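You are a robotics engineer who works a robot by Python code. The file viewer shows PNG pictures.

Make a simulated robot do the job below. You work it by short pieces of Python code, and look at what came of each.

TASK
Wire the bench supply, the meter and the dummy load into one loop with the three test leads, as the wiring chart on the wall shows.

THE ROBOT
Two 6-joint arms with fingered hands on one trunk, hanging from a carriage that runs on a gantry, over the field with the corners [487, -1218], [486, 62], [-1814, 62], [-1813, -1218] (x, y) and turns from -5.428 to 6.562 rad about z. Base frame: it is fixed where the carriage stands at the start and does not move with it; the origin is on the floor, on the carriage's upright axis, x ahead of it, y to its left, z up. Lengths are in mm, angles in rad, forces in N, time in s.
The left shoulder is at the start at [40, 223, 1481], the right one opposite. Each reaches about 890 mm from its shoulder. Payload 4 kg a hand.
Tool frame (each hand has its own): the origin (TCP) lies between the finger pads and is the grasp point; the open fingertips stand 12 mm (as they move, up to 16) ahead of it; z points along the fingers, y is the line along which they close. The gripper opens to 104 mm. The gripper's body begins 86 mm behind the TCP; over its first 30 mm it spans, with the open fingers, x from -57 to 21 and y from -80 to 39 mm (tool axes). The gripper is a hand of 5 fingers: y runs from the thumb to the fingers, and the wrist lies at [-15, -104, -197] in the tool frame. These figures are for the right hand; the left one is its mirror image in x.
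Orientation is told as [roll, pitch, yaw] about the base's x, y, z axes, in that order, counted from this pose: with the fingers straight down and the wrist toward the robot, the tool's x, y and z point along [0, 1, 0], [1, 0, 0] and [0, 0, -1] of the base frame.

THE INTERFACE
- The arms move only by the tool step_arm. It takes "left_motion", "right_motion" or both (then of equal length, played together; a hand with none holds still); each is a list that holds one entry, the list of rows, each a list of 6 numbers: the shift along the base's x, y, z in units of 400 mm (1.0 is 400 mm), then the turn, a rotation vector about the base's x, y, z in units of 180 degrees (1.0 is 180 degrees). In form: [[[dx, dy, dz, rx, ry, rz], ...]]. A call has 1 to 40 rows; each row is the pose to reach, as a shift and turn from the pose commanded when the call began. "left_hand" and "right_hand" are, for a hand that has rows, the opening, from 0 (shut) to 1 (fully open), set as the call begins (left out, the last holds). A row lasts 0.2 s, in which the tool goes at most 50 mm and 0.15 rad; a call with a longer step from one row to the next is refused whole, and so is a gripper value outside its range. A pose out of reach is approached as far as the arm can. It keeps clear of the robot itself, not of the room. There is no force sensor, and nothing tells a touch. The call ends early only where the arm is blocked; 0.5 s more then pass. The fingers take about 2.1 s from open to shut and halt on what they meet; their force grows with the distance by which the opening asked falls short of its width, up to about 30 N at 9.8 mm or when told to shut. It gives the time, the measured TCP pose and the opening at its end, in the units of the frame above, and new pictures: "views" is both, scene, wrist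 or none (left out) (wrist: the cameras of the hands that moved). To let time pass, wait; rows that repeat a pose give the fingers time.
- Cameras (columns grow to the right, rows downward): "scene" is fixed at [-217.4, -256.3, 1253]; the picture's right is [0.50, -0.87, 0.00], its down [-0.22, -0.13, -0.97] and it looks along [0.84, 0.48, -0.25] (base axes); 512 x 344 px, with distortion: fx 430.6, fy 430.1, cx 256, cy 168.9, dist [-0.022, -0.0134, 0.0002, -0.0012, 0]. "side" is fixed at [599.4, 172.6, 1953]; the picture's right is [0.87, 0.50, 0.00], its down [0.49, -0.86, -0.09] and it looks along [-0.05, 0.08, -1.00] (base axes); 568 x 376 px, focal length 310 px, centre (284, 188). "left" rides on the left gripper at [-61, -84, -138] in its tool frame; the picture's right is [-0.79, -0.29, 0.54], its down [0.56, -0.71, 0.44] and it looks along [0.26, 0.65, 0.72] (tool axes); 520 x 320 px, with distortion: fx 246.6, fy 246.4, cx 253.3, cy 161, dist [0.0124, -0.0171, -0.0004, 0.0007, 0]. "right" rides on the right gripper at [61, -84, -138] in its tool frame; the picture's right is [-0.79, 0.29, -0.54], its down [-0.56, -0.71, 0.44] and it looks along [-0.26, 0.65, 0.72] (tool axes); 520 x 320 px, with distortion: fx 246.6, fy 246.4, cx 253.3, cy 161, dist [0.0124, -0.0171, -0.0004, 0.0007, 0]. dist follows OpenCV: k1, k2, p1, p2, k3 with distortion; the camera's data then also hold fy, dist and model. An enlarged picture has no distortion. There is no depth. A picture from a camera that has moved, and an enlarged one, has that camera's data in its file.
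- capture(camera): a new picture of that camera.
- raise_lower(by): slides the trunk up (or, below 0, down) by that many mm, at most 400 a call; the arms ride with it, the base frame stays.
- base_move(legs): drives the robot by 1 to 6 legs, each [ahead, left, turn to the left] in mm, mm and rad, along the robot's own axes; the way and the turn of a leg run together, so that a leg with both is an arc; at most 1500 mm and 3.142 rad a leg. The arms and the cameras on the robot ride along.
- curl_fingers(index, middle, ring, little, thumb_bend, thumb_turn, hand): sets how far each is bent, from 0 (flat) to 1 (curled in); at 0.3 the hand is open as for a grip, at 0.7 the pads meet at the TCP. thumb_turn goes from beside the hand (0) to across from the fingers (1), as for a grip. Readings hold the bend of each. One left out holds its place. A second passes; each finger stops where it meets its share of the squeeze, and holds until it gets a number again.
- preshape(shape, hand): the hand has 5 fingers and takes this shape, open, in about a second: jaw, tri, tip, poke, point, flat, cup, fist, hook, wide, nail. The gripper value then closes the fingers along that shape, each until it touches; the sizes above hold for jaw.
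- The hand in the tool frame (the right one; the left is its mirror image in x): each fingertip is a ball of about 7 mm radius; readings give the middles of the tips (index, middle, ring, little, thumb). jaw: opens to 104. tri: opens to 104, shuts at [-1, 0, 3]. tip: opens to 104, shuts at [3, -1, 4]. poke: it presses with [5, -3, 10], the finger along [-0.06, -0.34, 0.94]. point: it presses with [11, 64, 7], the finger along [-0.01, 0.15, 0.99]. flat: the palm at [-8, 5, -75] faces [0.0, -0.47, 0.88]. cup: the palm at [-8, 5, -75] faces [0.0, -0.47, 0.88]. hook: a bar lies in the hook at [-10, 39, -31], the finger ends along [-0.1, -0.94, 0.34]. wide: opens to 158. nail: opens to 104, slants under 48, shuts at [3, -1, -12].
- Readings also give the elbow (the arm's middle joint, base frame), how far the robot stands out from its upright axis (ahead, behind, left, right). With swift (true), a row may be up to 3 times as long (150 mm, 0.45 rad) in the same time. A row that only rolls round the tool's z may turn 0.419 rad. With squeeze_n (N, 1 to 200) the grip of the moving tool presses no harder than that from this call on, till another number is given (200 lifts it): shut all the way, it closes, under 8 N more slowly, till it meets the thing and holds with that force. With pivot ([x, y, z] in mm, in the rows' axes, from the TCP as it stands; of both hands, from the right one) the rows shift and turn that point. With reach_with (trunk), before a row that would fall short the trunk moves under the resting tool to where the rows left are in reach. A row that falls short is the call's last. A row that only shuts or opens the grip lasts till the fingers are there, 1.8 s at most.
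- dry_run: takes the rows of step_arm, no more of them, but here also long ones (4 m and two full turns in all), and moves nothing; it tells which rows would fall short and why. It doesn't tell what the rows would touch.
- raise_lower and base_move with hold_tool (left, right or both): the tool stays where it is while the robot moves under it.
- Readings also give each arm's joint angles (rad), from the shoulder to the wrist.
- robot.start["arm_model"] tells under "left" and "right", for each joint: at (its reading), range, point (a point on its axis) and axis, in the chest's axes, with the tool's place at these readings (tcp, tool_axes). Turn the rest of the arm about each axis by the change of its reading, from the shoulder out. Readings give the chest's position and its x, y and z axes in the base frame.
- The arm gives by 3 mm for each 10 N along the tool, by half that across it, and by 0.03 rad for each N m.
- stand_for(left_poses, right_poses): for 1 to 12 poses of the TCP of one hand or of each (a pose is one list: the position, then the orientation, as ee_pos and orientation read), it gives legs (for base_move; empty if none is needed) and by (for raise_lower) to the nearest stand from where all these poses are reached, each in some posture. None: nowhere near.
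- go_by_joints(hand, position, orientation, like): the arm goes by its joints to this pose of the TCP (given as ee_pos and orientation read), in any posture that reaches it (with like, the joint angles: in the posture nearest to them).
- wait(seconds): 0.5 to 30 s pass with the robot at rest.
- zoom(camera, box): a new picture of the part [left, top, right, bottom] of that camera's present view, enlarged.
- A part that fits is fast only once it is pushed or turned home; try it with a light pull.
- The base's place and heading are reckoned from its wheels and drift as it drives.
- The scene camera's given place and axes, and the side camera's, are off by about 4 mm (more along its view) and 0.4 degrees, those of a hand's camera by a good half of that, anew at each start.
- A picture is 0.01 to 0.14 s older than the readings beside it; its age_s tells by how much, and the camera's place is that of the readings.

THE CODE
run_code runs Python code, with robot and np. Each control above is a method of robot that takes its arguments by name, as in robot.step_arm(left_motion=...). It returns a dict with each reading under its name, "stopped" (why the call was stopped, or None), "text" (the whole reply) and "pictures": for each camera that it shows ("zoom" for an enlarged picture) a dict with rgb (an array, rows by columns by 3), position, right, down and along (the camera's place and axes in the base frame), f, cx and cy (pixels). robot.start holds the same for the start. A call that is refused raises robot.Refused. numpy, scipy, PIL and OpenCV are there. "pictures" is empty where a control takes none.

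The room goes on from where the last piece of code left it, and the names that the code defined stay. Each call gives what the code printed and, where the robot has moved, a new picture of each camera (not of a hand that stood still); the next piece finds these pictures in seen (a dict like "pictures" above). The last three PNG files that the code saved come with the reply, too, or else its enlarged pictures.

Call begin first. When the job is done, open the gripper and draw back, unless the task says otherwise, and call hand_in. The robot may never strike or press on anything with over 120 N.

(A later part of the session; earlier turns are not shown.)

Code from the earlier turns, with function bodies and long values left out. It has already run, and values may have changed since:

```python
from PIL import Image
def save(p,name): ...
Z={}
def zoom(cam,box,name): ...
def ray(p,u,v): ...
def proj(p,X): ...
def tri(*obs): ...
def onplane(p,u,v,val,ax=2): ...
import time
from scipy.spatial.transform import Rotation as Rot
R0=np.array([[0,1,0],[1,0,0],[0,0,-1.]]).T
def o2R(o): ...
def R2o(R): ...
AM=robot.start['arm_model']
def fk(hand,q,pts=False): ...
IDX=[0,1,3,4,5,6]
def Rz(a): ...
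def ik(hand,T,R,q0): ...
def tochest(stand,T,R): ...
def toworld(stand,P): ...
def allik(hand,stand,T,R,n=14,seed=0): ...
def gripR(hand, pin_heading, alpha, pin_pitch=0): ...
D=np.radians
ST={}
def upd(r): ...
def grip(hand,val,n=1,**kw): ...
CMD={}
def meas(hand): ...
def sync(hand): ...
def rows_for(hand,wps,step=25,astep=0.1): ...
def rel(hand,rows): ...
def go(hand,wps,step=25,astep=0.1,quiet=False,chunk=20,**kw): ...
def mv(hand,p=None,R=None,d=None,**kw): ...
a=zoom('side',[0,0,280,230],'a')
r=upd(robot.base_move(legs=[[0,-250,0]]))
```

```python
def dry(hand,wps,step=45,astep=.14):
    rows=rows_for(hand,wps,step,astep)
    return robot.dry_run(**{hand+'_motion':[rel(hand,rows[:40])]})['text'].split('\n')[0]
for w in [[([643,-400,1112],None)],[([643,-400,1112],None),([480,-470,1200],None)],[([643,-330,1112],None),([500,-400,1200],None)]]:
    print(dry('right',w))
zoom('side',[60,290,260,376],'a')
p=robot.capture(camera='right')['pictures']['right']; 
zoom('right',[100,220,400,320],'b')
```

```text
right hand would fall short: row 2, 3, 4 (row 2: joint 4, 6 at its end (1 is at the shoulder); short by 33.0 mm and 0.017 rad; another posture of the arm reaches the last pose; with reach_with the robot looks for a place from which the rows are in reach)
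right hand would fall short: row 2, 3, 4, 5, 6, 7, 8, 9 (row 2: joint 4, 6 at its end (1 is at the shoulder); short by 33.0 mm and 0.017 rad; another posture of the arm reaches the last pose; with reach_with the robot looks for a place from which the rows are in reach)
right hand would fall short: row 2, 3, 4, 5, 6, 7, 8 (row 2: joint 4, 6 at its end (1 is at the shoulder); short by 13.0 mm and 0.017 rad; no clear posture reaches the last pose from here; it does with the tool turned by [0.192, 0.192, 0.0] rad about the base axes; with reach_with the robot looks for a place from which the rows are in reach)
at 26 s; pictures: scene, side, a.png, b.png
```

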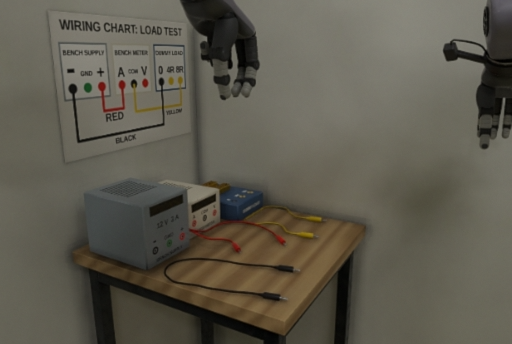

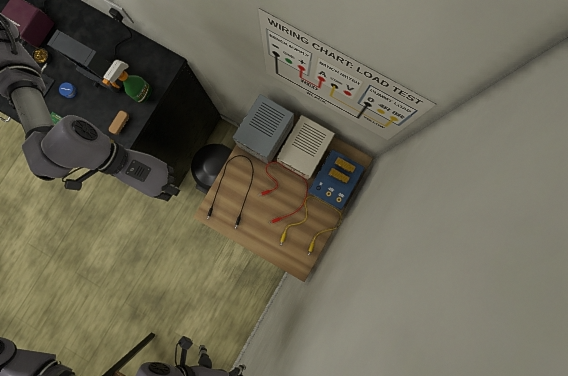

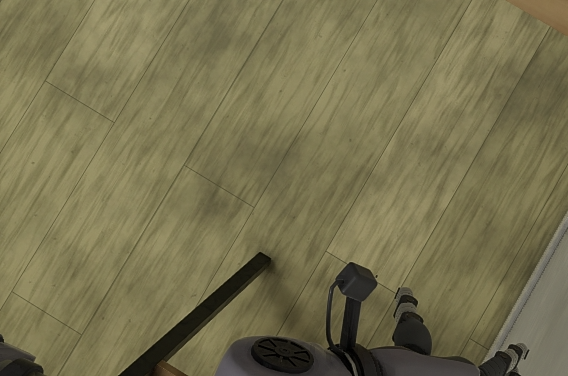

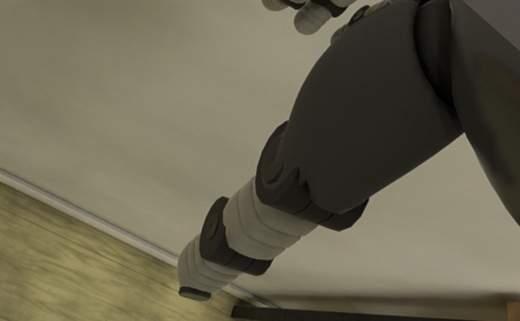

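```python
print('shelf foot',onplane(Z['a'],265,260,0))
r=upd(robot.base_move(legs=[[0,0,0.7]]))
def stand():
    c=ST['chest position']; ax=ST['chest axes']; return (c[0],c[1],np.arctan2(ax[0][1],ax[0][0]),c[2])
print(stand(), ST['right_ee_pos'],ST['left_ee_pos'])
sync('left');sync('right')
def gbj(hand,p,R,like=None):
    kw={} if like is None else {'like':[float(v) for v in like]}
    r=upd(robot.go_by_joints(hand=hand,position=[float(v) for v in p],orientation=[float(v) for v in R2o(R)],**kw))
    CMD[hand]=(np.array(p,float),R); pm,Rm=meas(hand)
    print(hand,'at',pm,'err',pm-p,(Rot.from_matrix(Rm@R.T).as_rotvec()*1000).round(),'q',ST[hand+'_joint angles']); return r
st=stand()
for T in [(430,-223,-400),(450,-300,-400),(400,-350,-420)]:
    q,e=ik('right',np.array(T),R0,[0,0.1,0,1.9,0,-1,0]); print(T,q,e,fk('right',q,True)[2][3])
```

```text
shelf foot [ 268. -845.   -0.]
(0.3, -247.0, np.float64(0.6916397739106963), 1601.4) [490.1, 170.5, 1112.3] [25.0, 202.1, 1207.6]
(430, -223, -400) [-0.04 -0.25  0.    2.18 -0.19 -1.48 -0.14] 5.721542290965634e-12 [  56.62 -138.43 -334.5 ]
(450, -300, -400) [-0.02  0.15  0.    2.15  0.12 -1.47  0.08] 1.26939224344411e-09 [  62.78 -273.63 -340.93]
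(400, -350, -420) [-0.27  0.47  0.    2.22  0.29 -1.27  0.29] 2.4475765765743093e-09 [ -12.15 -379.06 -303.72]
at 29 s; pictures: scene, right, left, side
```

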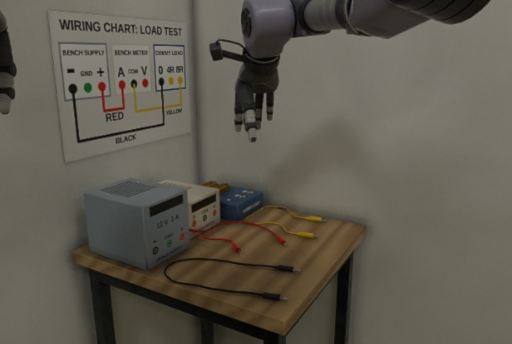

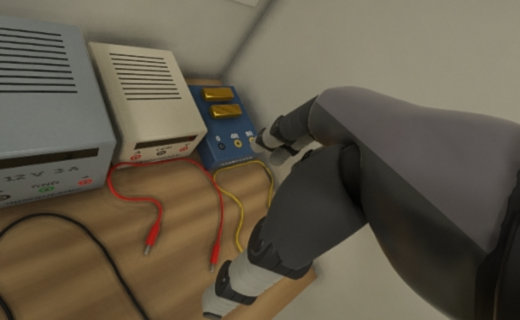

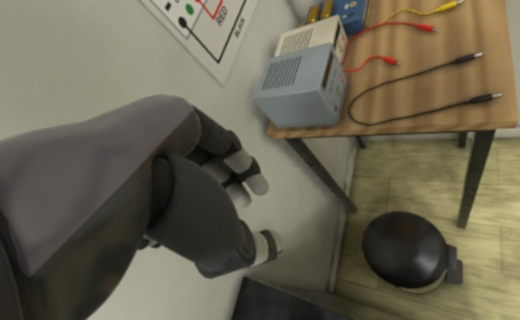

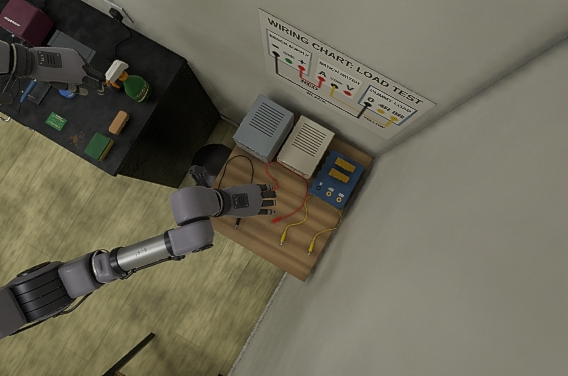

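```python
upd(robot.preshape(shape='tri',hand='right')); grip('right',0.3)
st=stand(); T=np.array([440,-270,-440.]); q,e=ik('right',T,R0,[0,0.1,0,1.9,0,-1,0]); print(q,e)
gbj('right',toworld(st,T),Rz(st[2])@R0,like=q)
print(ST['stands out'],ST['chest position'])
```

```text
[-0.08 -0.    0.    2.09 -0.   -1.36 -0.  ] 7.993273955980907e-11
right at [ 509.9 -173.7 1160.7] err [-1.36  0.31 -0.7 ] [-2. -1.  1.] q [-0.077, -0.003, 0.0, 2.086, -0.003, -1.365, -0.003]
[501.0, 177.0, 508.0, 332.0] [0.3, -246.9, 1601.0]
at 36 s; pictures: scene, right, side
```

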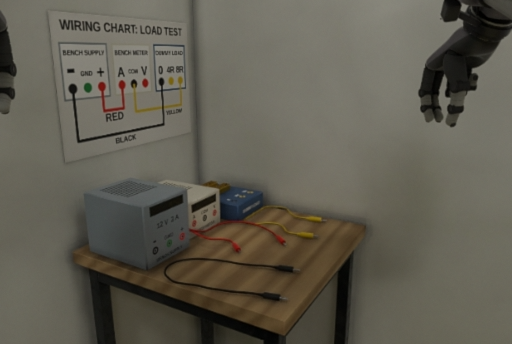

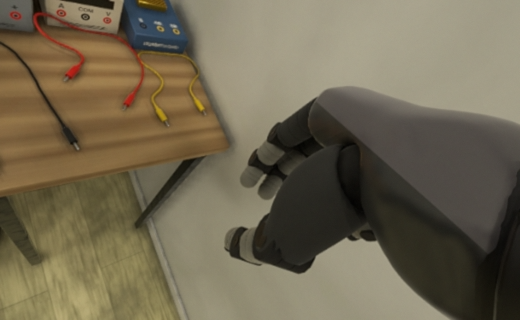

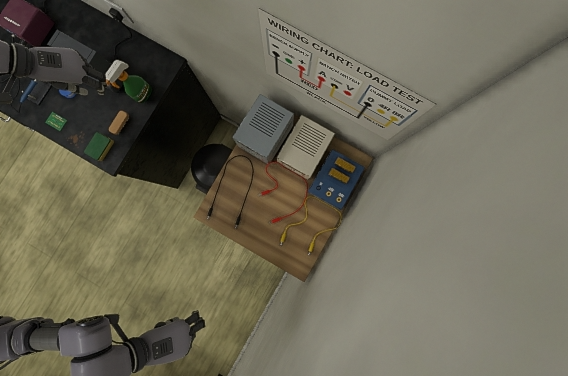

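```python
def rod(a,t):
    K=np.array([[0,-a[2],a[1]],[a[2],0,-a[0]],[-a[1],a[0],0]]); return np.eye(3)+np.sin(t)*K+(1-np.cos(t))*K@K
MM={h:dict(ax=[np.array(a)/max(np.linalg.norm(a),1e-9) for a in AM[h]['axis']],pt=[np.array(p) for p in AM[h]['point']],at=np.array(AM[h]['at']),tcp=np.array(AM[h]['tcp']),ta=np.array(AM[h]['tool_axes']).T,lo=np.array(AM[h]['range'])[:,0],hi=np.array(AM[h]['range'])[:,1]) for h in AM}
def fk2(hand,q):
    m=MM[hand]; R=np.eye(3); t=np.zeros(3); P=np.zeros((7,3)); A=np.zeros((7,3))
    for i in range(7):
        p=m['pt'][i]; P[i]=R@p+t; A[i]=R@m['ax'][i]
        if i==2: continue
        Ri=rod(m['ax'][i],q[i]-m['at'][i]); t=R@(p-Ri@p)+t; R=R@Ri
    return R@m['tcp']+t,R@m['ta'],P,A
def ik2(hand,T,R,q0,it=40):
    q=np.array(q0,float)
    for k in range(it):
        t,r,P,A=fk2(hand,q); E=R@r.T
        w=np.array([E[2,1]-E[1,2],E[0,2]-E[2,0],E[1,0]-E[0,1]])/2; s=np.linalg.norm(w); ang=np.arctan2(s,(np.trace(E)-1)/2)
        e=np.r_[(T-t)/300,w*(ang/s if s>1e-9 else 1)]
        if np.linalg.norm(e)<5e-4: break
        J=np.vstack([np.cross(A[IDX],t-P[IDX]).T/300,A[IDX].T])
        dq=np.linalg.solve(J.T@J+1e-4*np.eye(6),J.T@e); dq*=min(1,.4/np.abs(dq).max()); q[IDX]+=dq
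    return q,np.linalg.norm(e)
WALLX=790
def evalpose(hand,st,T,R,q0):
    t,r=tochest(st,T,R); q,e=ik2(hand,t,r,q0); _,_,P,A=fk2(hand,q)
    sg=1
    hous=P[5]-75*A[5]*sg
    W=toworld(st,np.array([P[1],P[3],P[4],hous,P[5],P[6]])); rad=np.array([70,80,55,50,50,45])
    wall=(WALLX-(W[:,0]+rad)).min()
    m=MM[hand]; lo=m['lo'].copy(); lo[1]=-0.2; lo[3]=0.5
    mar=np.minimum(q-lo,m['hi']-q)[IDX].min()
    return q,e,mar,wall,W
def gripV(pin_heading,alpha,pitch=0):
    # right hand, pin on the little-finger side; pitch=pi/2: pin down, fingers toward pin_heading+pi
    f=np.array([np.cos(pin_heading),np.sin(pin_heading),0]); up=np.array([0,0,1.]); a=alpha-pitch
    z=np.sin(a)*f-np.cos(a)*up; x=-(np.cos(a)*f+np.sin(a)*up)
    return np.array([x,np.cross(z,x),z]).T
al=D(8)
QP=[0,0.1,0,1.5,0.4,-1.7,-1.6]; QI=[0,0.1,0,1.5,-0.7,-1.2,1.8]; QN=[0,0.1,0,1.8,0,-1.2,0]
OPS={'pblk1':((368,55,857),gripR('right',D(-77),al),QP),'i-':((359,288,887),gripR('right',D(90),al),QI),
'pred1':((505,210,857),gripR('right',D(-131),al),QP),'i+':((439,288,887),gripR('right',D(90),al),QI),
'pred2':((585,145,857),gripR('right',D(-131),al),QP),'iA':((508,307,889),gripR('right',D(90),al),QI),
'iCOM':((548,307,889),gripR('right',D(90),al),QI),'py1':((636,104,857),gripR('right',D(-77),al),QP),
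'vblk2':((469,79,857),gripV(D(-75),al),QI),'v0':((656,308,918),gripV(D(-100),al,np.pi/2),[0.3,0.1,0,1.5,-1.5,-.6,0]),
'vy2':((739,126,857),gripV(D(-80),al),QI),'v8':((736,308,918),gripV(D(-110),al,np.pi/2),[0.3,0.1,0,1.5,-1.5,-.6,0]),'vy1':((636,106,857),gripV(D(-77),al),QI)}
import itertools
t0=time.time(); RES={}
for x,y,h,z in itertools.product([50,150,250,350],[-300,-200,-100],[60,75,90,105],[1400,1480,1560]):
    st=(x,y,D(h),z); RES[(x,y,h,z)]={}
    for k,(T,R,q0) in OPS.items():
        q,e,mar,wall,W=evalpose('right',st,T,R,q0)
        RES[(x,y,h,z)][k]=(min(mar,wall/150) if e<1e-3 else -9,q,wall)
print(time.time()-t0)
for grp in [('pblk1','i-'),('pred1','i+'),('pred2','iA'),('py1','iCOM'),('vblk2','v0'),('vy2','v8'),('pred1','i+','pred2','iA','iCOM'),('vblk2','v0','vy2','v8','vy1')]:
    best=sorted(RES,key=lambda s:-min(RES[s][k][0] for k in grp))[:3]
    print(grp)
    for s in best: print('  ',s,[(round(RES[s][k][0],2)) for k in grp],[RES[s][k][1] for k in grp[:2]],[round(RES[s][k][2]) for k in grp])
```

```text
24.449142694473267
('pblk1', 'i-')
   (50, -300, 105, 1400) [np.float64(0.56), np.float64(0.34)] [array([-0.3 ,  0.81,  0.  ,  1.74,  1.44, -1.44, -1.47]), array([ 0.29,  0.14,  0.  ,  1.24, -0.52, -1.56,  1.85])] [204, 442]
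   (50, -300, 105, 1480) [np.float64(0.52), np.float64(0.32)] [array([-0.16,  0.59,  0.  ,  1.43,  1.25, -1.49, -1.69]), array([ 0.34,  0.12,  0.  ,  0.91, -0.57, -1.32,  2.  ])] [265, 452]
   (50, -200, 105, 1400) [np.float64(0.45), np.float64(0.31)] [array([-0.7 ,  1.  ,  0.  ,  1.99,  1.52, -1.09, -1.44]), array([-0.  ,  0.11,  0.  ,  1.62, -0.55, -1.66,  1.84])] [150, 425]
('pred1', 'i+')
   (50, -300, 105, 1400) [np.float64(0.6), np.float64(0.5)] [array([ 0.03,  0.9 ,  0.  ,  1.1 ,  1.62, -1.11, -1.18]), array([ 0.25,  0.31,  0.  ,  1.24, -0.36, -1.51,  1.82])] [128, 377]
   (50, -200, 105, 1480) [np.float64(0.61), np.float64(0.47)] [array([-0.22,  0.85,  0.  ,  1.11,  1.77, -0.94, -1.37]), array([-0.03,  0.27,  0.  ,  1.35, -0.39, -1.38,  1.97])] [128, 372]
   (50, -100, 105, 1480) [np.float64(0.53), np.float64(0.46)] [array([-0.62,  0.97,  0.  ,  1.35,  2.07, -0.7 , -1.49]), array([-0.33,  0.26,  0.  ,  1.63, -0.41, -1.41,  2.05])] [128, 348]
('pred2', 'iA')
   (150, -100, 105, 1560) [np.float64(0.32), np.float64(0.34)] [array([-0.51,  0.73,  0.  ,  1.11,  1.98, -0.77, -1.72]), array([-0.17,  0.14,  0.  ,  1.24, -0.55, -1.2 ,  2.14])] [48, 300]
   (50, -200, 90, 1400) [np.float64(0.32), np.float64(0.37)] [array([-0.07,  0.91,  0.  ,  1.23,  1.64, -1.2 , -1.31]), array([ 0.27,  0.17,  0.  ,  1.28, -0.48, -1.41,  1.63])] [48, 308]
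   (50, -200, 105, 1480) [np.float64(0.32), np.float64(0.61)] [array([-0.26,  0.93,  0.  ,  0.83,  2.04, -1.05, -1.71]), array([ 0.  ,  0.41,  0.  ,  1.23, -0.26, -1.29,  1.95])] [48, 308]
('py1', 'iCOM')
   (50, -100, 105, 1400) [np.float64(0.08), np.float64(0.54)] [array([-0.79,  1.23,  0.  ,  1.15,  2.17, -1.26, -2.38]), array([-0.51,  0.75,  0.  ,  1.82,  0.05, -1.47,  2.19])] [12, 203]
   (150, -300, 90, 1400) [np.float64(0.08), np.float64(0.24)] [array([ 0.61,  0.53,  0.  ,  0.65,  0.88, -1.84, -2.17]), array([ 0.61,  0.04,  0.  ,  0.76, -0.64, -1.28,  1.76])] [12, 268]
   (150, -100, 105, 1560) [np.float64(0.08), np.float64(0.43)] [array([-0.22,  0.69,  0.  ,  0.78,  1.47, -1.35, -2.39]), array([-0.19,  0.23,  0.  ,  1.23, -0.47, -1.16,  2.13])] [12, 268]
('vblk2', 'v0')
   (350, -200, 105, 1400) [np.float64(-0.42), np.float64(-0.6)] [array([-0.41, -0.62,  0.  ,  1.72, -1.25, -1.4 ,  1.6 ]), array([-0.22,  0.08,  0.  ,  1.27, -1.65, -1.08,  3.6 ])] [165, 118]
   (350, -300, 105, 1400) [np.float64(-0.24), np.float64(-0.61)] [array([-0.1 , -0.44,  0.  ,  1.53, -1.08, -1.58,  1.58]), array([ 0.06,  0.11,  0.  ,  0.97, -1.64, -1.04,  3.61])] [165, 130]
   (350, -200, 90, 1400) [np.float64(-0.55), np.float64(-0.62)] [array([-0.39, -0.75,  0.  ,  1.57, -1.46, -1.22,  1.53]), array([-0.06, -0.07,  0.  ,  1.12, -1.94, -0.9 ,  3.63])] [147, 147]
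('vy2', 'v8')
   (350, -200, 105, 1400) [np.float64(0.16), np.float64(-0.59)] [array([-0.45,  0.31,  0.  ,  1.89, -0.33, -1.68,  1.72]), array([-0.18,  0.18,  0.  ,  1.21, -1.47, -1.18,  3.6 ])] [24, 87]
   (350, -200, 90, 1400) [np.float64(0.23), np.float64(-0.6)] [array([-0.17,  0.03,  0.  ,  1.71, -0.62, -1.55,  1.37]), array([ 0.01,  0.02,  0.  ,  1.04, -1.76, -1.01,  3.6 ])] [77, 129]
   (350, -100, 90, 1400) [np.float64(0.24), np.float64(-0.61)] [array([-0.47,  0.04,  0.  ,  1.93, -0.62, -1.5 ,  1.43]), array([-0.27,  0.02,  0.  ,  1.31, -1.76, -1.02,  3.62])] [77, 129]
('pred1', 'i+', 'pred2', 'iA', 'iCOM')
   (50, -200, 105, 1480) [np.float64(0.61), np.float64(0.47), np.float64(0.32), np.float64(0.61), np.float64(0.68)] [array([-0.22,  0.85,  0.  ,  1.11,  1.77, -0.94, -1.37]), array([-0.03,  0.27,  0.  ,  1.35, -0.39, -1.38,  1.97])] [128, 372, 48, 308, 268]
   (50, -100, 105, 1480) [np.float64(0.53), np.float64(0.46), np.float64(0.32), np.float64(0.65), np.float64(0.73)] [array([-0.62,  0.97,  0.  ,  1.35,  2.07, -0.7 , -1.49]), array([-0.33,  0.26,  0.  ,  1.63, -0.41, -1.41,  2.05])] [128, 348, 48, 293, 264]
   (50, -200, 105, 1400) [np.float64(0.63), np.float64(0.38), np.float64(0.32), np.float64(0.47), np.float64(0.54)] [array([-0.52,  1.15,  0.  ,  1.45,  2.03, -0.73, -1.22]), array([-0.07,  0.34,  0.  ,  1.64, -0.32, -1.62,  1.89])] [128, 346, 48, 293, 265]
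('vblk2', 'v0', 'vy2', 'v8', 'vy1')
   (350, -200, 105, 1400) [np.float64(-0.42), np.float64(-0.6), np.float64(0.16), np.float64(-0.59), np.float64(0.12)] [array([-0.41, -0.62,  0.  ,  1.72, -1.25, -1.4 ,  1.6 ]), array([-0.22,  0.08,  0.  ,  1.27, -1.65, -1.08,  3.6 ])] [165, 118, 24, 87, 153]
   (350, -200, 90, 1400) [np.float64(-0.55), np.float64(-0.62), np.float64(0.23), np.float64(-0.6), np.float64(-0.09)] [array([-0.39, -0.75,  0.  ,  1.57, -1.46, -1.22,  1.53]), array([-0.06, -0.07,  0.  ,  1.12, -1.94, -0.9 ,  3.63])] [147, 147, 77, 129, 147]
   (350, -300, 105, 1400) [np.float64(-0.24), np.float64(-0.61), np.float64(0.32), np.float64(-0.63), np.float64(0.21)] [array([-0.1 , -0.44,  0.  ,  1.53, -1.08, -1.58,  1.58]), array([ 0.06,  0.11,  0.  ,  0.97, -1.64, -1.04,  3.61])] [165, 130, 48, 107, 147]
at 36 s; pictures: none, as the robot has not moved
```

```python
def pathscore(hand,st,wps,q0,verbose=False):
    q=np.array(q0,float); worst=9; wmin=999; pa,Ra=wps[0]; out=[]
    seq=[(np.array(pa,float),Ra)]
    for pb,Rb in wps[1:]:
        pb=np.array(pb,float); pa=seq[-1][0]; Ra=seq[-1][1]; rv=Rot.from_matrix(Rb@Ra.T).as_rotvec()
        n=max(1,int(max(np.linalg.norm(pb-pa)/90,np.linalg.norm(rv)/.35)))
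        for k in range(1,n+1): seq.append((pa+(pb-pa)*k/n,Rot.from_rotvec(rv*k/n).as_matrix()@Ra))
    for i,(p,R) in enumerate(seq):
        q,e,mar,wall,W=evalpose(hand,st,p,R,q)
        if e>1e-3: return -9,0,out
        if i==0:
            q[4]=(q[4]+np.pi)%(2*np.pi)-np.pi; q[6]=(q[6]+np.pi)%(2*np.pi)-np.pi
            q,e,mar,wall,W=evalpose(hand,st,p,R,q)
        worst=min(worst,mar,abs(q[5])-0.1); wmin=min(wmin,wall); out.append(q)
        if verbose: print(p.round(),q,round(mar,2),round(wall),'elbow',W[1].round(),'hous',W[3].round())
        if worst<-0.1 and not verbose: break
    return worst,wmin,out
def vpath(P,hd,S,hd2):
    return [(P,gripV(D(hd),al)),((S[0]-30,200,990),gripV(D(hd2),al,np.pi/4)),((S[0],S[1],960),gripV(D(hd2),al,np.pi/2)),(S,gripV(D(hd2),al,np.pi/2))]
t0=time.time()
for nm,P,hd,S in [('blk2',(469,79,857),-75,(656,308,918)),('y2',(739,126,857),-80,(736,308,918))]:
    res=[]
    for x,y,h,z,hd2 in itertools.product([0,120,240,360],[-240,-90,50],[0,25,50,75],[1380,1500],[-105]):
        for fam,q0 in enumerate([[0,0.1,0,1.6,0,-1.3,0.5],[0,0.1,0,1.5,2.2,1.3,-2]]):
            w,wall,out=pathscore('right',(x,y,D(h),z),vpath(P,hd,S,hd2),q0)
            if w>-0.1: res.append((round(min(w,wall/150),2),round(w,2),round(wall),(x,y,h,z,hd2,fam),out[0],out[-1]))
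    res.sort(key=lambda r:-r[0]); print(nm,time.time()-t0)
    for r in res[:8]: print(r)
```

```text
blk2 3.1252429485321045
(np.float64(0.06), np.float64(0.06), 159, (120, 50, 75, 1500, -105, 1), array([-0.78,  0.22,  0.  ,  1.96,  2.58,  1.11, -1.74]), array([-0.27,  0.2 ,  0.  ,  1.26,  1.22,  0.71,  0.7 ]))
(np.float64(0.05), np.float64(0.05), 196, (120, -240, 75, 1380, -105, 1), array([-0.09, -0.05,  0.  ,  1.93,  2.48,  1.58, -2.25]), array([ 0.32,  0.1 ,  0.  ,  1.11,  1.66,  0.6 , -0.  ]))
(np.float64(0.04), np.float64(0.04), 197, (120, -90, 75, 1500, -105, 1), array([-0.44,  0.08,  0.  ,  1.83,  2.55,  1.23, -1.95]), array([0.12, 0.1 , 0.  , 0.9 , 1.12, 0.7 , 0.68]))
(np.float64(-0.03), np.float64(-0.03), 197, (120, 50, 50, 1500, -105, 1), array([-0.56,  0.03,  0.  ,  1.88,  2.58,  0.92, -2.31]), array([ 0.09, -0.08,  0.  ,  0.85,  0.43,  0.57,  1.06]))
(np.float64(-0.04), np.float64(-0.04), 198, (240, 50, 75, 1500, -105, 1), array([-0.88, -0.24,  0.  ,  1.97,  2.21,  0.93, -1.82]), array([-0.37, -0.05,  0.  ,  1.37,  1.02,  0.77,  0.64]))
y2 6.780853271484375
(np.float64(0.05), np.float64(0.05), 47, (360, 50, 75, 1500, -105, 1), array([-0.63,  0.26,  0.  ,  1.9 ,  2.67,  1.23, -1.74]), array([-0.39, -0.14,  0.  ,  1.37,  0.92,  0.79,  0.66]))
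(np.float64(0.03), np.float64(0.03), 50, (240, -240, 75, 1380, -105, 1), array([ 0.2 ,  0.31,  0.  ,  1.55,  2.81,  1.56, -2.11]), array([ 0.28,  0.02,  0.  ,  1.18,  1.63,  0.64, -0.04]))
(np.float64(0.01), np.float64(0.01), 47, (360, -90, 75, 1500, -105, 1), array([-0.27,  0.11,  0.  ,  1.71,  2.59,  1.32, -1.91]), array([-0.03, -0.18,  0.  ,  1.07,  0.99,  0.81,  0.54]))
(np.float64(0.0), np.float64(0.0), 49, (360, -90, 75, 1380, -105, 1), array([-0.32,  0.18,  0.  ,  2.13,  2.67,  1.66, -2.06]), array([-0.26, -0.2 ,  0.  ,  1.76,  1.47,  0.61, -0.11]))
(np.float64(-0.01), np.float64(-0.01), 47, (240, -90, 75, 1500, -105, 1), array([-0.17,  0.4 ,  0.  ,  1.53,  2.88,  1.24, -1.89]), array([0.06, 0.04, 0.  , 0.99, 1.13, 0.72, 0.6 ]))
(np.float64(-0.02), np.float64(-0.02), 54, (240, 50, 50, 1500, -105, 1), array([-0.17,  0.24,  0.  ,  1.59,  2.8 ,  1.04, -2.28]), array([ 0.01, -0.13,  0.  ,  0.96,  0.43,  0.57,  1.  ]))
(np.float64(-0.04), np.float64(-0.04), 61, (240, -90, 50, 1380, -105, 1), array([ 0.09, -0.  ,  0.  ,  1.72,  2.64,  1.38, -2.5 ]), array([ 0.1 , -0.24,  0.  ,  1.37,  1.41,  0.26, -0.14]))
(np.float64(-0.06), np.float64(-0.06), 51, (360, -240, 75, 1380, -105, 1), array([ 0.1 , -0.  ,  0.  ,  1.73,  2.5 ,  1.62, -2.16]), array([ 0.19, -0.22,  0.  ,  1.26,  1.39,  0.71, -0.04]))
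at 36 s; pictures: none, as the robot has not moved
```

```python
qL=ST['left_joint angles']
for T in [(420,450,-250),(450,400,-150),(400,550,-150),(450,520,-100),(350,600,-100)]:
    q,e=ik2('left',np.array(T,float),Rz(0.3)@R0,qL); print(T,q,round(e,4),fk2('left',q)[2][3].round())
def hpath(P,hd,S,roll=0):
    R1=gripR('right',D(hd),al); Ri=Rot.from_euler('y',D(roll)).as_matrix()@gripR('right',D(90),al)
    mid=(hd-270)/2
    return [(P,R1),((P[0],P[1],940),R1),(((P[0]+S[0])/2,190,950),gripR('right',D(mid),al)),((S[0],240,910),Ri),(S,Ri)]
H={'A':((505,210,857),-131,(508,307,889),30),'+':((585,145,857),-131,(439,288,887),20),'-':((368,55,857),-77,(359,288,887),20),'COM':((560,130,857),-140,(548,307,889),20)}
res=[]
for x,y,h,z in itertools.product([50,110,170],[-280,-210,-140],[85,95,105,115],[1420,1480,1540]):
    sc=[]
    for k,v in H.items():
        w,wall,out=pathscore('right',(x,y,D(h),z),hpath(*v),[0,.7,0,1.3,1.5,-1.2,-1.4]); sc.append(round(float(min(w,wall/150)),2))
    res.append((min(sc),sc,(x,y,h,z)))
res.sort(key=lambda r:-r[0])
for r in res[:14]: print(r)
```

```text
(420, 450, -250) [ 0.06  0.98  0.    2.39  0.84 -1.62  0.78] 0.3045 [  81.  508. -190.]
(450, 400, -150) [ 0.43  0.83  0.    2.36  0.71 -2.01  0.77] 0.0 [ 164.  476. -200.]
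(400, 550, -150) [ 0.14  1.36  0.    2.5   1.46 -1.34  0.69] 1.1258 [ 80. 560. -66.]
(450, 520, -100) [ 0.4   1.33  0.    2.13  1.15 -1.6   0.78] 0.1681 [100. 557. -64.]
(350, 600, -100) [ 0.21  1.43  0.    2.66  1.59 -1.28  0.55] 1.5376 [ 79. 564. -40.]
(0.26, [0.47, 0.26, 0.27, 0.28], (50, -210, 95, 1480))
(0.25, [0.38, 0.32, 0.25, 0.32], (50, -280, 95, 1420))
(0.17, [0.25, 0.32, 0.19, 0.17], (170, -280, 105, 1540))
(0.14, [0.44, 0.32, 0.14, 0.48], (110, -280, 95, 1420))
(0.14, [0.22, 0.31, 0.15, 0.14], (110, -280, 95, 1480))
(0.14, [0.44, 0.28, 0.33, 0.14], (110, -280, 105, 1480))
(0.14, [0.42, 0.26, 0.14, 0.21], (170, -210, 105, 1540))
(0.13, [0.31, 0.14, 0.13, 0.28], (110, -210, 95, 1540))
(0.13, [0.57, 0.18, 0.18, 0.13], (170, -280, 105, 1480))
(0.12, [0.53, 0.32, 0.12, 0.35], (110, -210, 95, 1480))
(0.12, [0.29, 0.17, 0.28, 0.12], (110, -210, 105, 1540))
(0.1, [0.5, 0.29, 0.1, 0.45], (50, -140, 85, 1480))
(0.1, [0.41, 0.3, 0.1, 0.26], (110, -140, 95, 1540))
(0.08, [0.43, 0.3, 0.08, 0.12], (50, -140, 85, 1420))
at 36 s; pictures: none, as the robot has not moved
```

```python
for k,v in H.items():
    print(k); pathscore('right',(70,-230,D(97),1450),hpath(*v),[0,.7,0,1.3,1.5,-1.2,-1.4],True)
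r=upd(robot.base_move(legs=[[0,0,float(D(97)-stand()[2])]]))
print(stand()); sync('left'); sync('right')
```

```text
A
[505. 210. 857.] [ 0.04  0.71  0.    1.18  1.42 -1.12 -1.19] 0.68 128 elbow [ 504.  -97. 1190.] hous [ 555.  194. 1096.]
[505. 210. 940.] [-0.13  0.92  0.    1.51  1.53 -1.08 -0.95] 0.93 128 elbow [ 557. -127. 1238.] hous [ 550.  176. 1176.]
[506. 203. 943.] [-0.37  1.    0.    1.71  1.33 -0.69 -0.37] 0.78 132 elbow [ 578. -168. 1265.] hous [ 519.  118. 1163.]
[506. 197. 947.] [-0.52  0.94  0.    1.83  0.71 -0.57  0.43] 0.63 140 elbow [ 570. -203. 1257.] hous [ 484.   66. 1131.]
[506. 190. 950.] [-0.53  0.8   0.    1.89  0.23 -0.74  1.03] 0.62 166 elbow [ 544. -227. 1228.] hous [ 451.   44. 1110.]
[507. 207. 937.] [-0.35  0.69  0.    1.82  0.28 -1.03  1.24] 0.69 199 elbow [ 511. -198. 1190.] hous [ 434.   93. 1115.]
[508. 223. 923.] [-0.18  0.61  0.    1.7   0.34 -1.26  1.5 ] 0.74 224 elbow [ 486. -159. 1168.] hous [ 431.  142. 1118.]
[508. 240. 910.] [-0.02  0.57  0.    1.54  0.44 -1.43  1.77] 0.58 224 elbow [ 469. -117. 1160.] hous [ 440.  189. 1119.]
[508. 307. 889.] [ 0.26  0.46  0.    1.17  0.32 -1.35  1.62] 0.65 224 elbow [ 424.  -36. 1159.] hous [ 440.  268. 1099.]
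+
[585. 145. 857.] [-0.08  0.87  0.    1.05  1.7  -1.12 -1.42] 0.55 48 elbow [ 545. -120. 1225.] hous [ 644.  144. 1096.]
[585. 145. 940.] [-0.36  1.16  0.    1.39  1.96 -0.95 -1.25] 0.79 48 elbow [ 602. -146. 1310.] hous [ 637.  133. 1179.]
[561. 160. 943.] [-0.61  1.26  0.    1.65  1.83 -0.44 -0.68] 0.54 94 elbow [ 616. -159. 1347.] hous [ 579.   95. 1173.]
[536. 175. 947.] [-0.67  1.08  0.    1.8   0.72 -0.38  0.54] 0.48 113 elbow [ 597. -203. 1303.] hous [ 518.   39. 1126.]
[512. 190. 950.] [-0.54  0.82  0.    1.88  0.24 -0.73  1.04] 0.61 162 elbow [ 548. -226. 1233.] hous [ 457.   44. 1110.]
[488. 207. 937.] [-0.33  0.58  0.    1.85  0.13 -1.08  1.23] 0.66 228 elbow [ 482. -204. 1168.] hous [ 404.   90. 1108.]
[463. 223. 923.] [-0.15  0.4   0.    1.75  0.02 -1.35  1.47] 0.6 287 elbow [ 423. -164. 1133.] hous [ 364.  140. 1106.]
[439. 240. 910.] [ 0.01  0.29  0.    1.62 -0.02 -1.55  1.77] 0.46 322 elbow [ 381. -118. 1121.] hous [ 336.  189. 1104.]
[439. 288. 887.] [ 0.17  0.25  0.    1.35 -0.06 -1.44  1.73] 0.45 322 elbow [ 361.  -67. 1127.] hous [ 336.  240. 1082.]
-
[368.  55. 857.] [-0.24  0.5   0.    1.72  1.13 -1.61 -1.58] 0.4 255 elbow [ 455. -187. 1149.] hous [ 400.  113. 1095.]
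[368.  55. 940.] [-0.33  0.72  0.    2.    1.33 -1.58 -1.35] 0.43 192 elbow [ 518. -191. 1195.] hous [ 406.   97. 1179.]
[367.  89. 942.] [-0.39  0.8   0.    2.01  1.36 -1.24 -1.03] 0.51 170 elbow [ 540. -195. 1218.] hous [ 421.   88. 1179.]
[366. 122. 945.] [-0.44  0.8   0.    2.04  1.19 -0.99 -0.62] 0.47 170 elbow [ 540. -208. 1220.] hous [ 414.   71. 1173.]
[365. 156. 948.] [-0.44  0.67  0.    2.06  0.82 -0.91 -0.15] 0.45 202 elbow [ 508. -224. 1192.] hous [ 387.   59. 1158.]
[364. 190. 950.] [-0.37  0.45  0.    2.04  0.4  -0.98  0.26] 0.47 266 elbow [ 444. -227. 1149.] hous [ 346.   67. 1142.]
[362. 202. 940.] [-0.29  0.29  0.    1.98  0.12 -1.1   0.64] 0.49 319 elbow [ 391. -216. 1125.] hous [ 315.   85. 1126.]
[361. 215. 930.] [-0.19  0.17  0.    1.89 -0.1  -1.25  1.01] 0.37 362 elbow [ 348. -191. 1111.] hous [ 287.  114. 1115.]
[360. 228. 920.] [-0.08  0.1   0.    1.77 -0.22 -1.42  1.37] 0.3 391 elbow [ 319. -156. 1106.] hous [ 267.  150. 1108.]
[359. 240. 910.] [ 0.04  0.07  0.    1.63 -0.24 -1.59  1.75] 0.27 402 elbow [ 304. -116. 1108.] hous [ 256.  191. 1104.]
[359. 288. 887.] [ 0.18  0.07  0.    1.38 -0.24 -1.48  1.76] 0.27 402 elbow [ 299.  -68. 1118.] hous [ 256.  238. 1081.]
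COM
[560. 130. 857.] [-0.31  0.91  0.    1.31  1.74 -0.86 -1.19] 0.81 80 elbow [ 561. -164. 1240.] hous [ 607.  106. 1096.]
[560. 130. 940.] [-0.61  1.29  0.    1.58  2.1  -0.61 -1.12] 0.54 80 elbow [ 618. -153. 1355.] hous [ 604.  101. 1178.]
[558. 150. 943.] [-0.78  1.33  0.    1.75  1.62 -0.22 -0.33] 0.37 88 elbow [ 622. -159. 1370.] hous [ 560.   61. 1161.]
[556. 170. 947.] [-0.72  1.1   0.    1.77  0.55 -0.33  0.8 ] 0.43 110 elbow [ 600. -206. 1313.] hous [ 533.   24. 1115.]
[554. 190. 950.] [-0.58  0.92  0.    1.8   0.24 -0.65  1.19] 0.57 141 elbow [ 569. -218. 1260.] hous [ 495.   41. 1106.]
[552. 207. 937.] [-0.38  0.76  0.    1.75  0.25 -0.97  1.33] 0.76 180 elbow [ 530. -198. 1207.] hous [ 465.   88. 1105.]
[550. 223. 923.] [-0.19  0.64  0.    1.65  0.24 -1.22  1.53] 0.79 211 elbow [ 493. -160. 1173.] hous [ 449.  139. 1105.]
[548. 240. 910.] [-0.01  0.56  0.    1.49  0.25 -1.41  1.76] 0.6 213 elbow [ 465. -115. 1158.] hous [ 445.  190. 1104.]
[548. 307. 889.] [ 0.27  0.45  0.    1.11  0.14 -1.3   1.63] 0.61 213 elbow [ 421.  -34. 1159.] hous [ 444.  267. 1084.]
(0.3, -246.9, np.float64(1.6874610735408209), 1601.0)
at 39 s; pictures: scene, right, left, side
```

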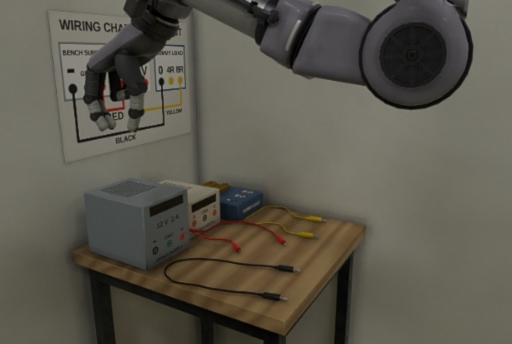

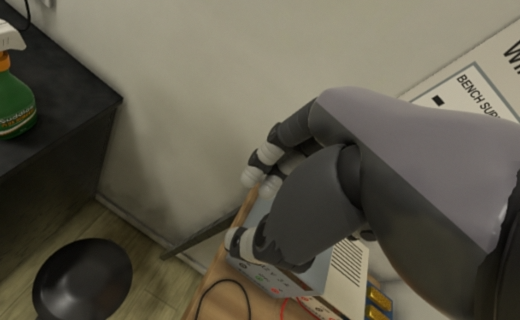

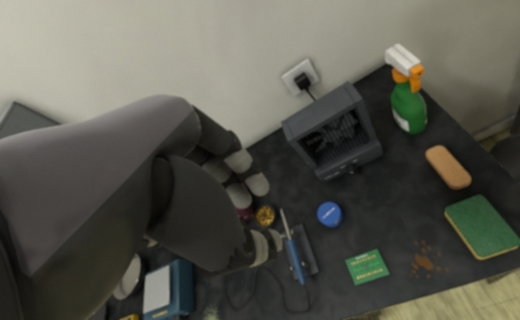

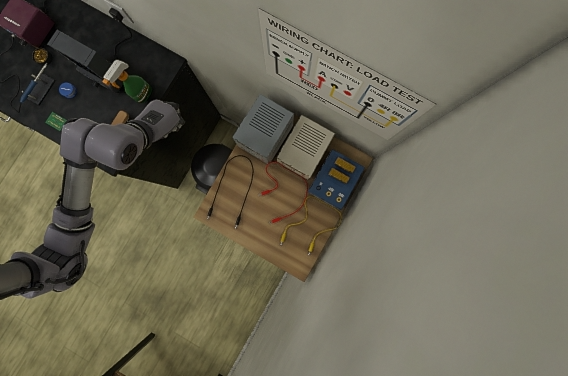

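```python
st=stand(); Rp=Rz(st[2]+0.15)@Rot.from_euler('y',-0.55).as_matrix()@R0
Tp=toworld(st,np.array([460,380,-150.]))
q,e=ik2('left',*tochest(st,Tp,Rp),ST['left_joint angles']); print(q,e,toworld(st,fk2('left',q)[2][3]))
t=dry('left',[(Tp,Rp)]); print(t)
if 'fall short' not in t:
    mv('left',Tp,Rp,step=35)
    def drive(x,y,h=None):
        st=stand(); dv=Rz(st[2]).T@np.array([x-st[0],y-st[1],0]); legs=[[float(dv[0]),float(dv[1]),0]]
        if h is not None: legs.append([0,0,float(h-st[2])])
        r=upd(robot.base_move(legs=legs)); sync('left'); sync('right'); print('stand',stand()); return r
    drive(70,-230)
    mv('right',[400,100,1200],step=35)
    upd(robot.raise_lower(by=-150)); sync('left'); sync('right'); print(stand(),CMD['right'][0],CMD['left'][0])
```

```text
[-0.37  1.42  0.    2.55  0.13 -0.95  1.36] 0.24966151295622602 [-564.66 -263.32 1540.8 ]
left hand would fall short: row 1, 2, 3, 4, 5, 6, 7 (row 1: joint 3 at its end (1 is at the shoulder); short by 32.0 mm and 0.052 rad; the last pose is in reach with the trunk moved by -200.0 mm; with reach_with the robot looks for a place from which the rows are in reach)
at 39 s; pictures: scene, side
```

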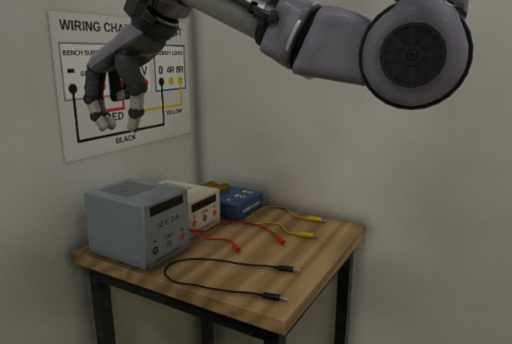

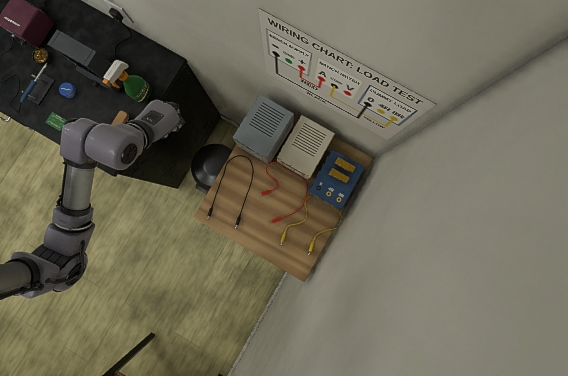

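```python
def jpath(hand,qt,n=6):
    st=stand(); q0=np.array(ST[hand+'_joint angles']); out=[]
    for k in range(1,n+1):
        t,r,P,A=fk2(hand,q0+(np.array(qt)-q0)*k/n); out.append((toworld(st,t),Rz(st[2])@r))
    return out
def drive(x,y,h=None):
    st=stand(); dv=Rz(st[2]).T@np.array([x-st[0],y-st[1],0]); legs=[[float(dv[0]),float(dv[1]),0]]
    if h is not None: legs.append([0,0,float(h-st[2])])
    r=upd(robot.base_move(legs=legs)); sync('left'); sync('right'); print('stand',stand()); return r
qt=[0.0,0.85,0,2.3,0.5,-1.55,0.7]
w=jpath('left',qt); print([p.round() for p,R in w], toworld(stand(),fk2('left',qt)[2][3]))
t=dry('left',w); print(t)
if 'fall short' not in t:
    go('left',w,step=35)
    drive(70,-230)
    print(dry('right',[([400,100,1220],None)]))
```

```text
[array([-377.,   45., 1218.]), array([-393.,   70., 1232.]), array([-410.,   93., 1250.]), array([-427.,  115., 1272.]), array([-445.,  135., 1298.]), array([-462.,  151., 1326.])] [-486.15 -233.11 1373.89]
every row is in reach
left at [-463.4  151.3 1324.7] err [-1.24 -0.08 -1.75] aerr [ 3. -1.  1.] q [-0.003, 0.853, 0.0, 2.297, 0.499, -1.541, 0.703] w 25.5
stand (68.8, -230.4, np.float64(1.686754202876149), 1600.4)
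right hand would fall short: row 5 (row 5: the arm can't take that pose from this posture; short by 31.0 mm and 0.0 rad; the last pose is in reach with the trunk moved by -450.0 mm; with reach_with the robot looks for a place from which the rows are in reach)
at 43 s; pictures: scene, right, left, side
```

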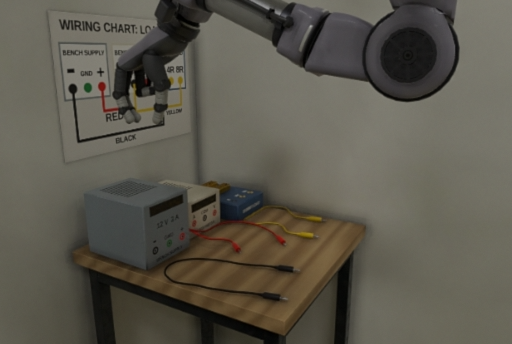

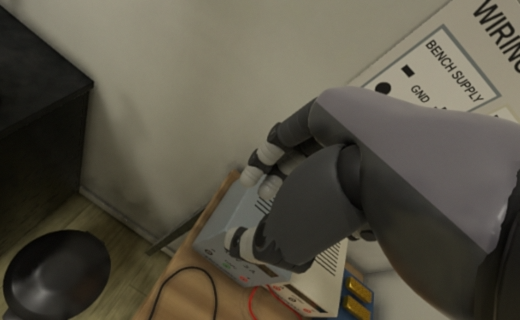

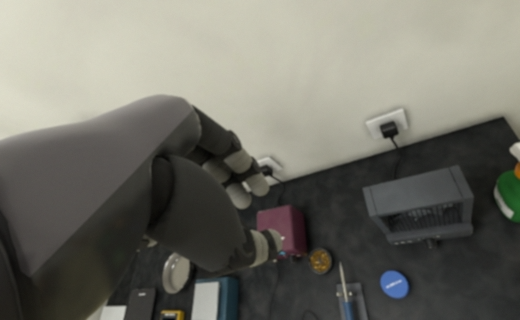

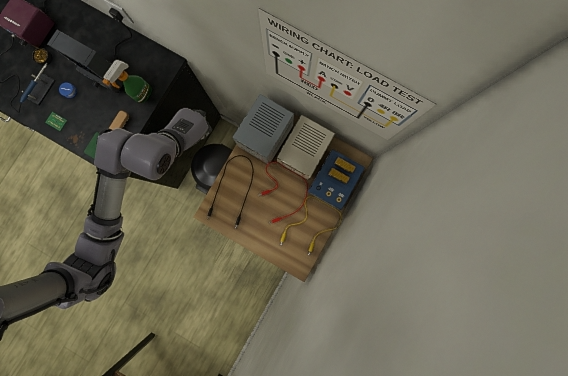

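```python
print(CMD['right'][0])
w=[([400,160,1160],None)]; t=dry('right',w); print(t)
if 'fall short' not in t:
    go('right',w,step=35)
    upd(robot.raise_lower(by=-150)); sync('left'); sync('right'); print(stand(),CMD['right'][0],CMD['left'][0])
    w=[([480,150,1000],gripR('right',D(140),D(15))),([500,150,980],gripR('right',D(110),D(25)))]; t=dry('right',w); print(t)
    if 'fall short' not in t: go('right',w,step=35)
```

```text
[ 285.4  238.8 1161.8]
every row is in reach
right at [ 399.9  159.7 1159.7] err [-0.1 -0.3 -0.3] aerr [-0.  1. -0.] q [-0.538, 0.7, 0.0, 2.253, 0.295, -1.005, 0.499] w 31.4
(69.7, -228.9, np.float64(1.686754202876149), 1451.3) [ 401.   159.8 1010.6] [-395.2  169.  1176.1]
every row is in reach
right at [498.7 150.2 980.9] err [-1.3  0.2  0.9] aerr [ 2.  3. -0.] q [-0.618, 0.592, 0.0, 2.044, -0.278, -1.087, 2.021] w 31.4
at 50 s; pictures: scene, right, left, side
```

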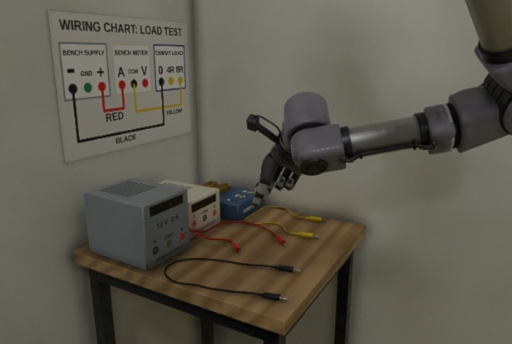

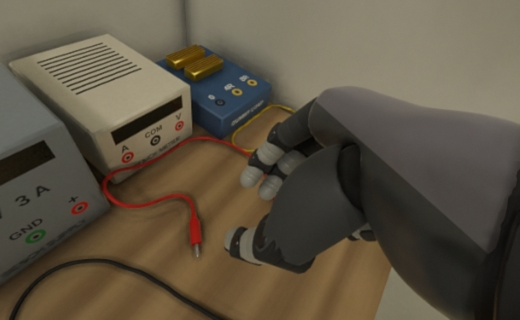

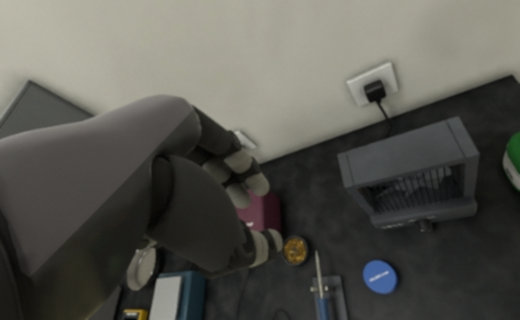

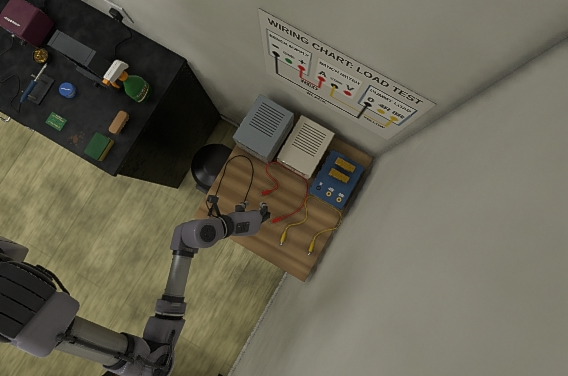

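```python
SZ={'right':(520,320),'left':(520,320),'scene':(512,344),'side':(568,376)}
def cap(cam): return robot.capture(camera=cam)['pictures'][cam]
def look(cam,X,mag=6,base=None):
    p=cap(cam) if base is None else base
    u,v=proj(p,X); W,Hh=SZ[cam]; w=W/mag/2; h=Hh/mag/2
    u=min(max(u,w),W-w); v=min(max(v,h),Hh-h)
    z=robot.zoom(camera=cam,box=[float(u-w),float(v-h),float(u+w),float(v+h)])['pictures']['zoom']
    return z
def tile(ims,name,cols=2,gain=1.0):
    ims=[i['rgb'] if isinstance(i,dict) else i for i in ims]
    h=max(i.shape[0] for i in ims); w=max(i.shape[1] for i in ims); rows=(len(ims)+cols-1)//cols
    o=np.zeros((rows*h,cols*w,3),np.uint8)
    for k,i in enumerate(ims): o[k//cols*h:k//cols*h+i.shape[0],k%cols*w:k%cols*w+i.shape[1]]=i
    o=np.clip(255*(o/255.)**(1/gain),0,255).astype(np.uint8)
    Image.fromarray(o).save(name)
SOCK={'-':[359,305,884],'G':[399,305,884],'+':[439,305,884],'A':[508,324,886],'COM':[548,324,886],'V':[589,325,886],'0':[656,311,899],'4':[696,311,899],'8':[736,311,899]}
SOCK={k:np.array(v,float) for k,v in SOCK.items()}
b=cap('right')
zs=[look('right',SOCK[k],6,b) for k in ['+','A','4']]+[look('right',[497,202,855],6,b)]
tile(zs,'a.png')
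for z in zs: print({k:v for k,v in z.items() if k!='rgb'})
print({k:v for k,v in b.items() if k!='rgb'}, meas('right'))
```

```text
{'position': array([ 422.3,  119.4, 1129.9]), 'right': array([ 0.59, -0.79,  0.16]), 'down': array([-0.55, -0.54, -0.63]), 'along': array([ 0.58,  0.29, -0.76]), 'f': 1462.4, 'cx': 1286.7, 'cy': -101.9, 'age_s': 0.046}
{'position': array([ 422.3,  119.4, 1129.9]), 'right': array([ 0.59, -0.79,  0.16]), 'down': array([-0.55, -0.54, -0.63]), 'along': array([ 0.58,  0.29, -0.76]), 'f': 1479.7, 'cx': 1008.7, 'cy': 186.0, 'age_s': 0.046}
{'position': array([ 422.3,  119.4, 1129.9]), 'right': array([ 0.59, -0.79,  0.16]), 'down': array([-0.55, -0.54, -0.63]), 'along': array([ 0.58,  0.29, -0.76]), 'f': 1479.7, 'cx': 353.1, 'cy': 578.6, 'age_s': 0.046}
{'position': array([ 422.3,  119.4, 1129.9]), 'right': array([ 0.59, -0.79,  0.16]), 'down': array([-0.55, -0.54, -0.63]), 'along': array([ 0.58,  0.29, -0.76]), 'f': 1482.4, 'cx': 603.4, 'cy': -306.2, 'age_s': 0.046}
{'position': array([ 422.3,  119.4, 1129.9]), 'right': array([ 0.59, -0.79,  0.16]), 'down': array([-0.55, -0.54, -0.63]), 'along': array([ 0.58,  0.29, -0.76]), 'f': 246.6, 'cx': 253.3, 'cy': 161.0, 'fy': 246.4, 'dist': array([ 0.01, -0.02, -0.  ,  0.  ,  0.  ]), 'model': 'radial', 'age_s': 0.046} (array([498.7, 150.2, 980.9]), array([[-0.31,  0.94, -0.15],
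       [ 0.85,  0.34,  0.4 ],
       [ 0.43, -0.  , -0.91]]))
at 50 s; pictures: a.png
```

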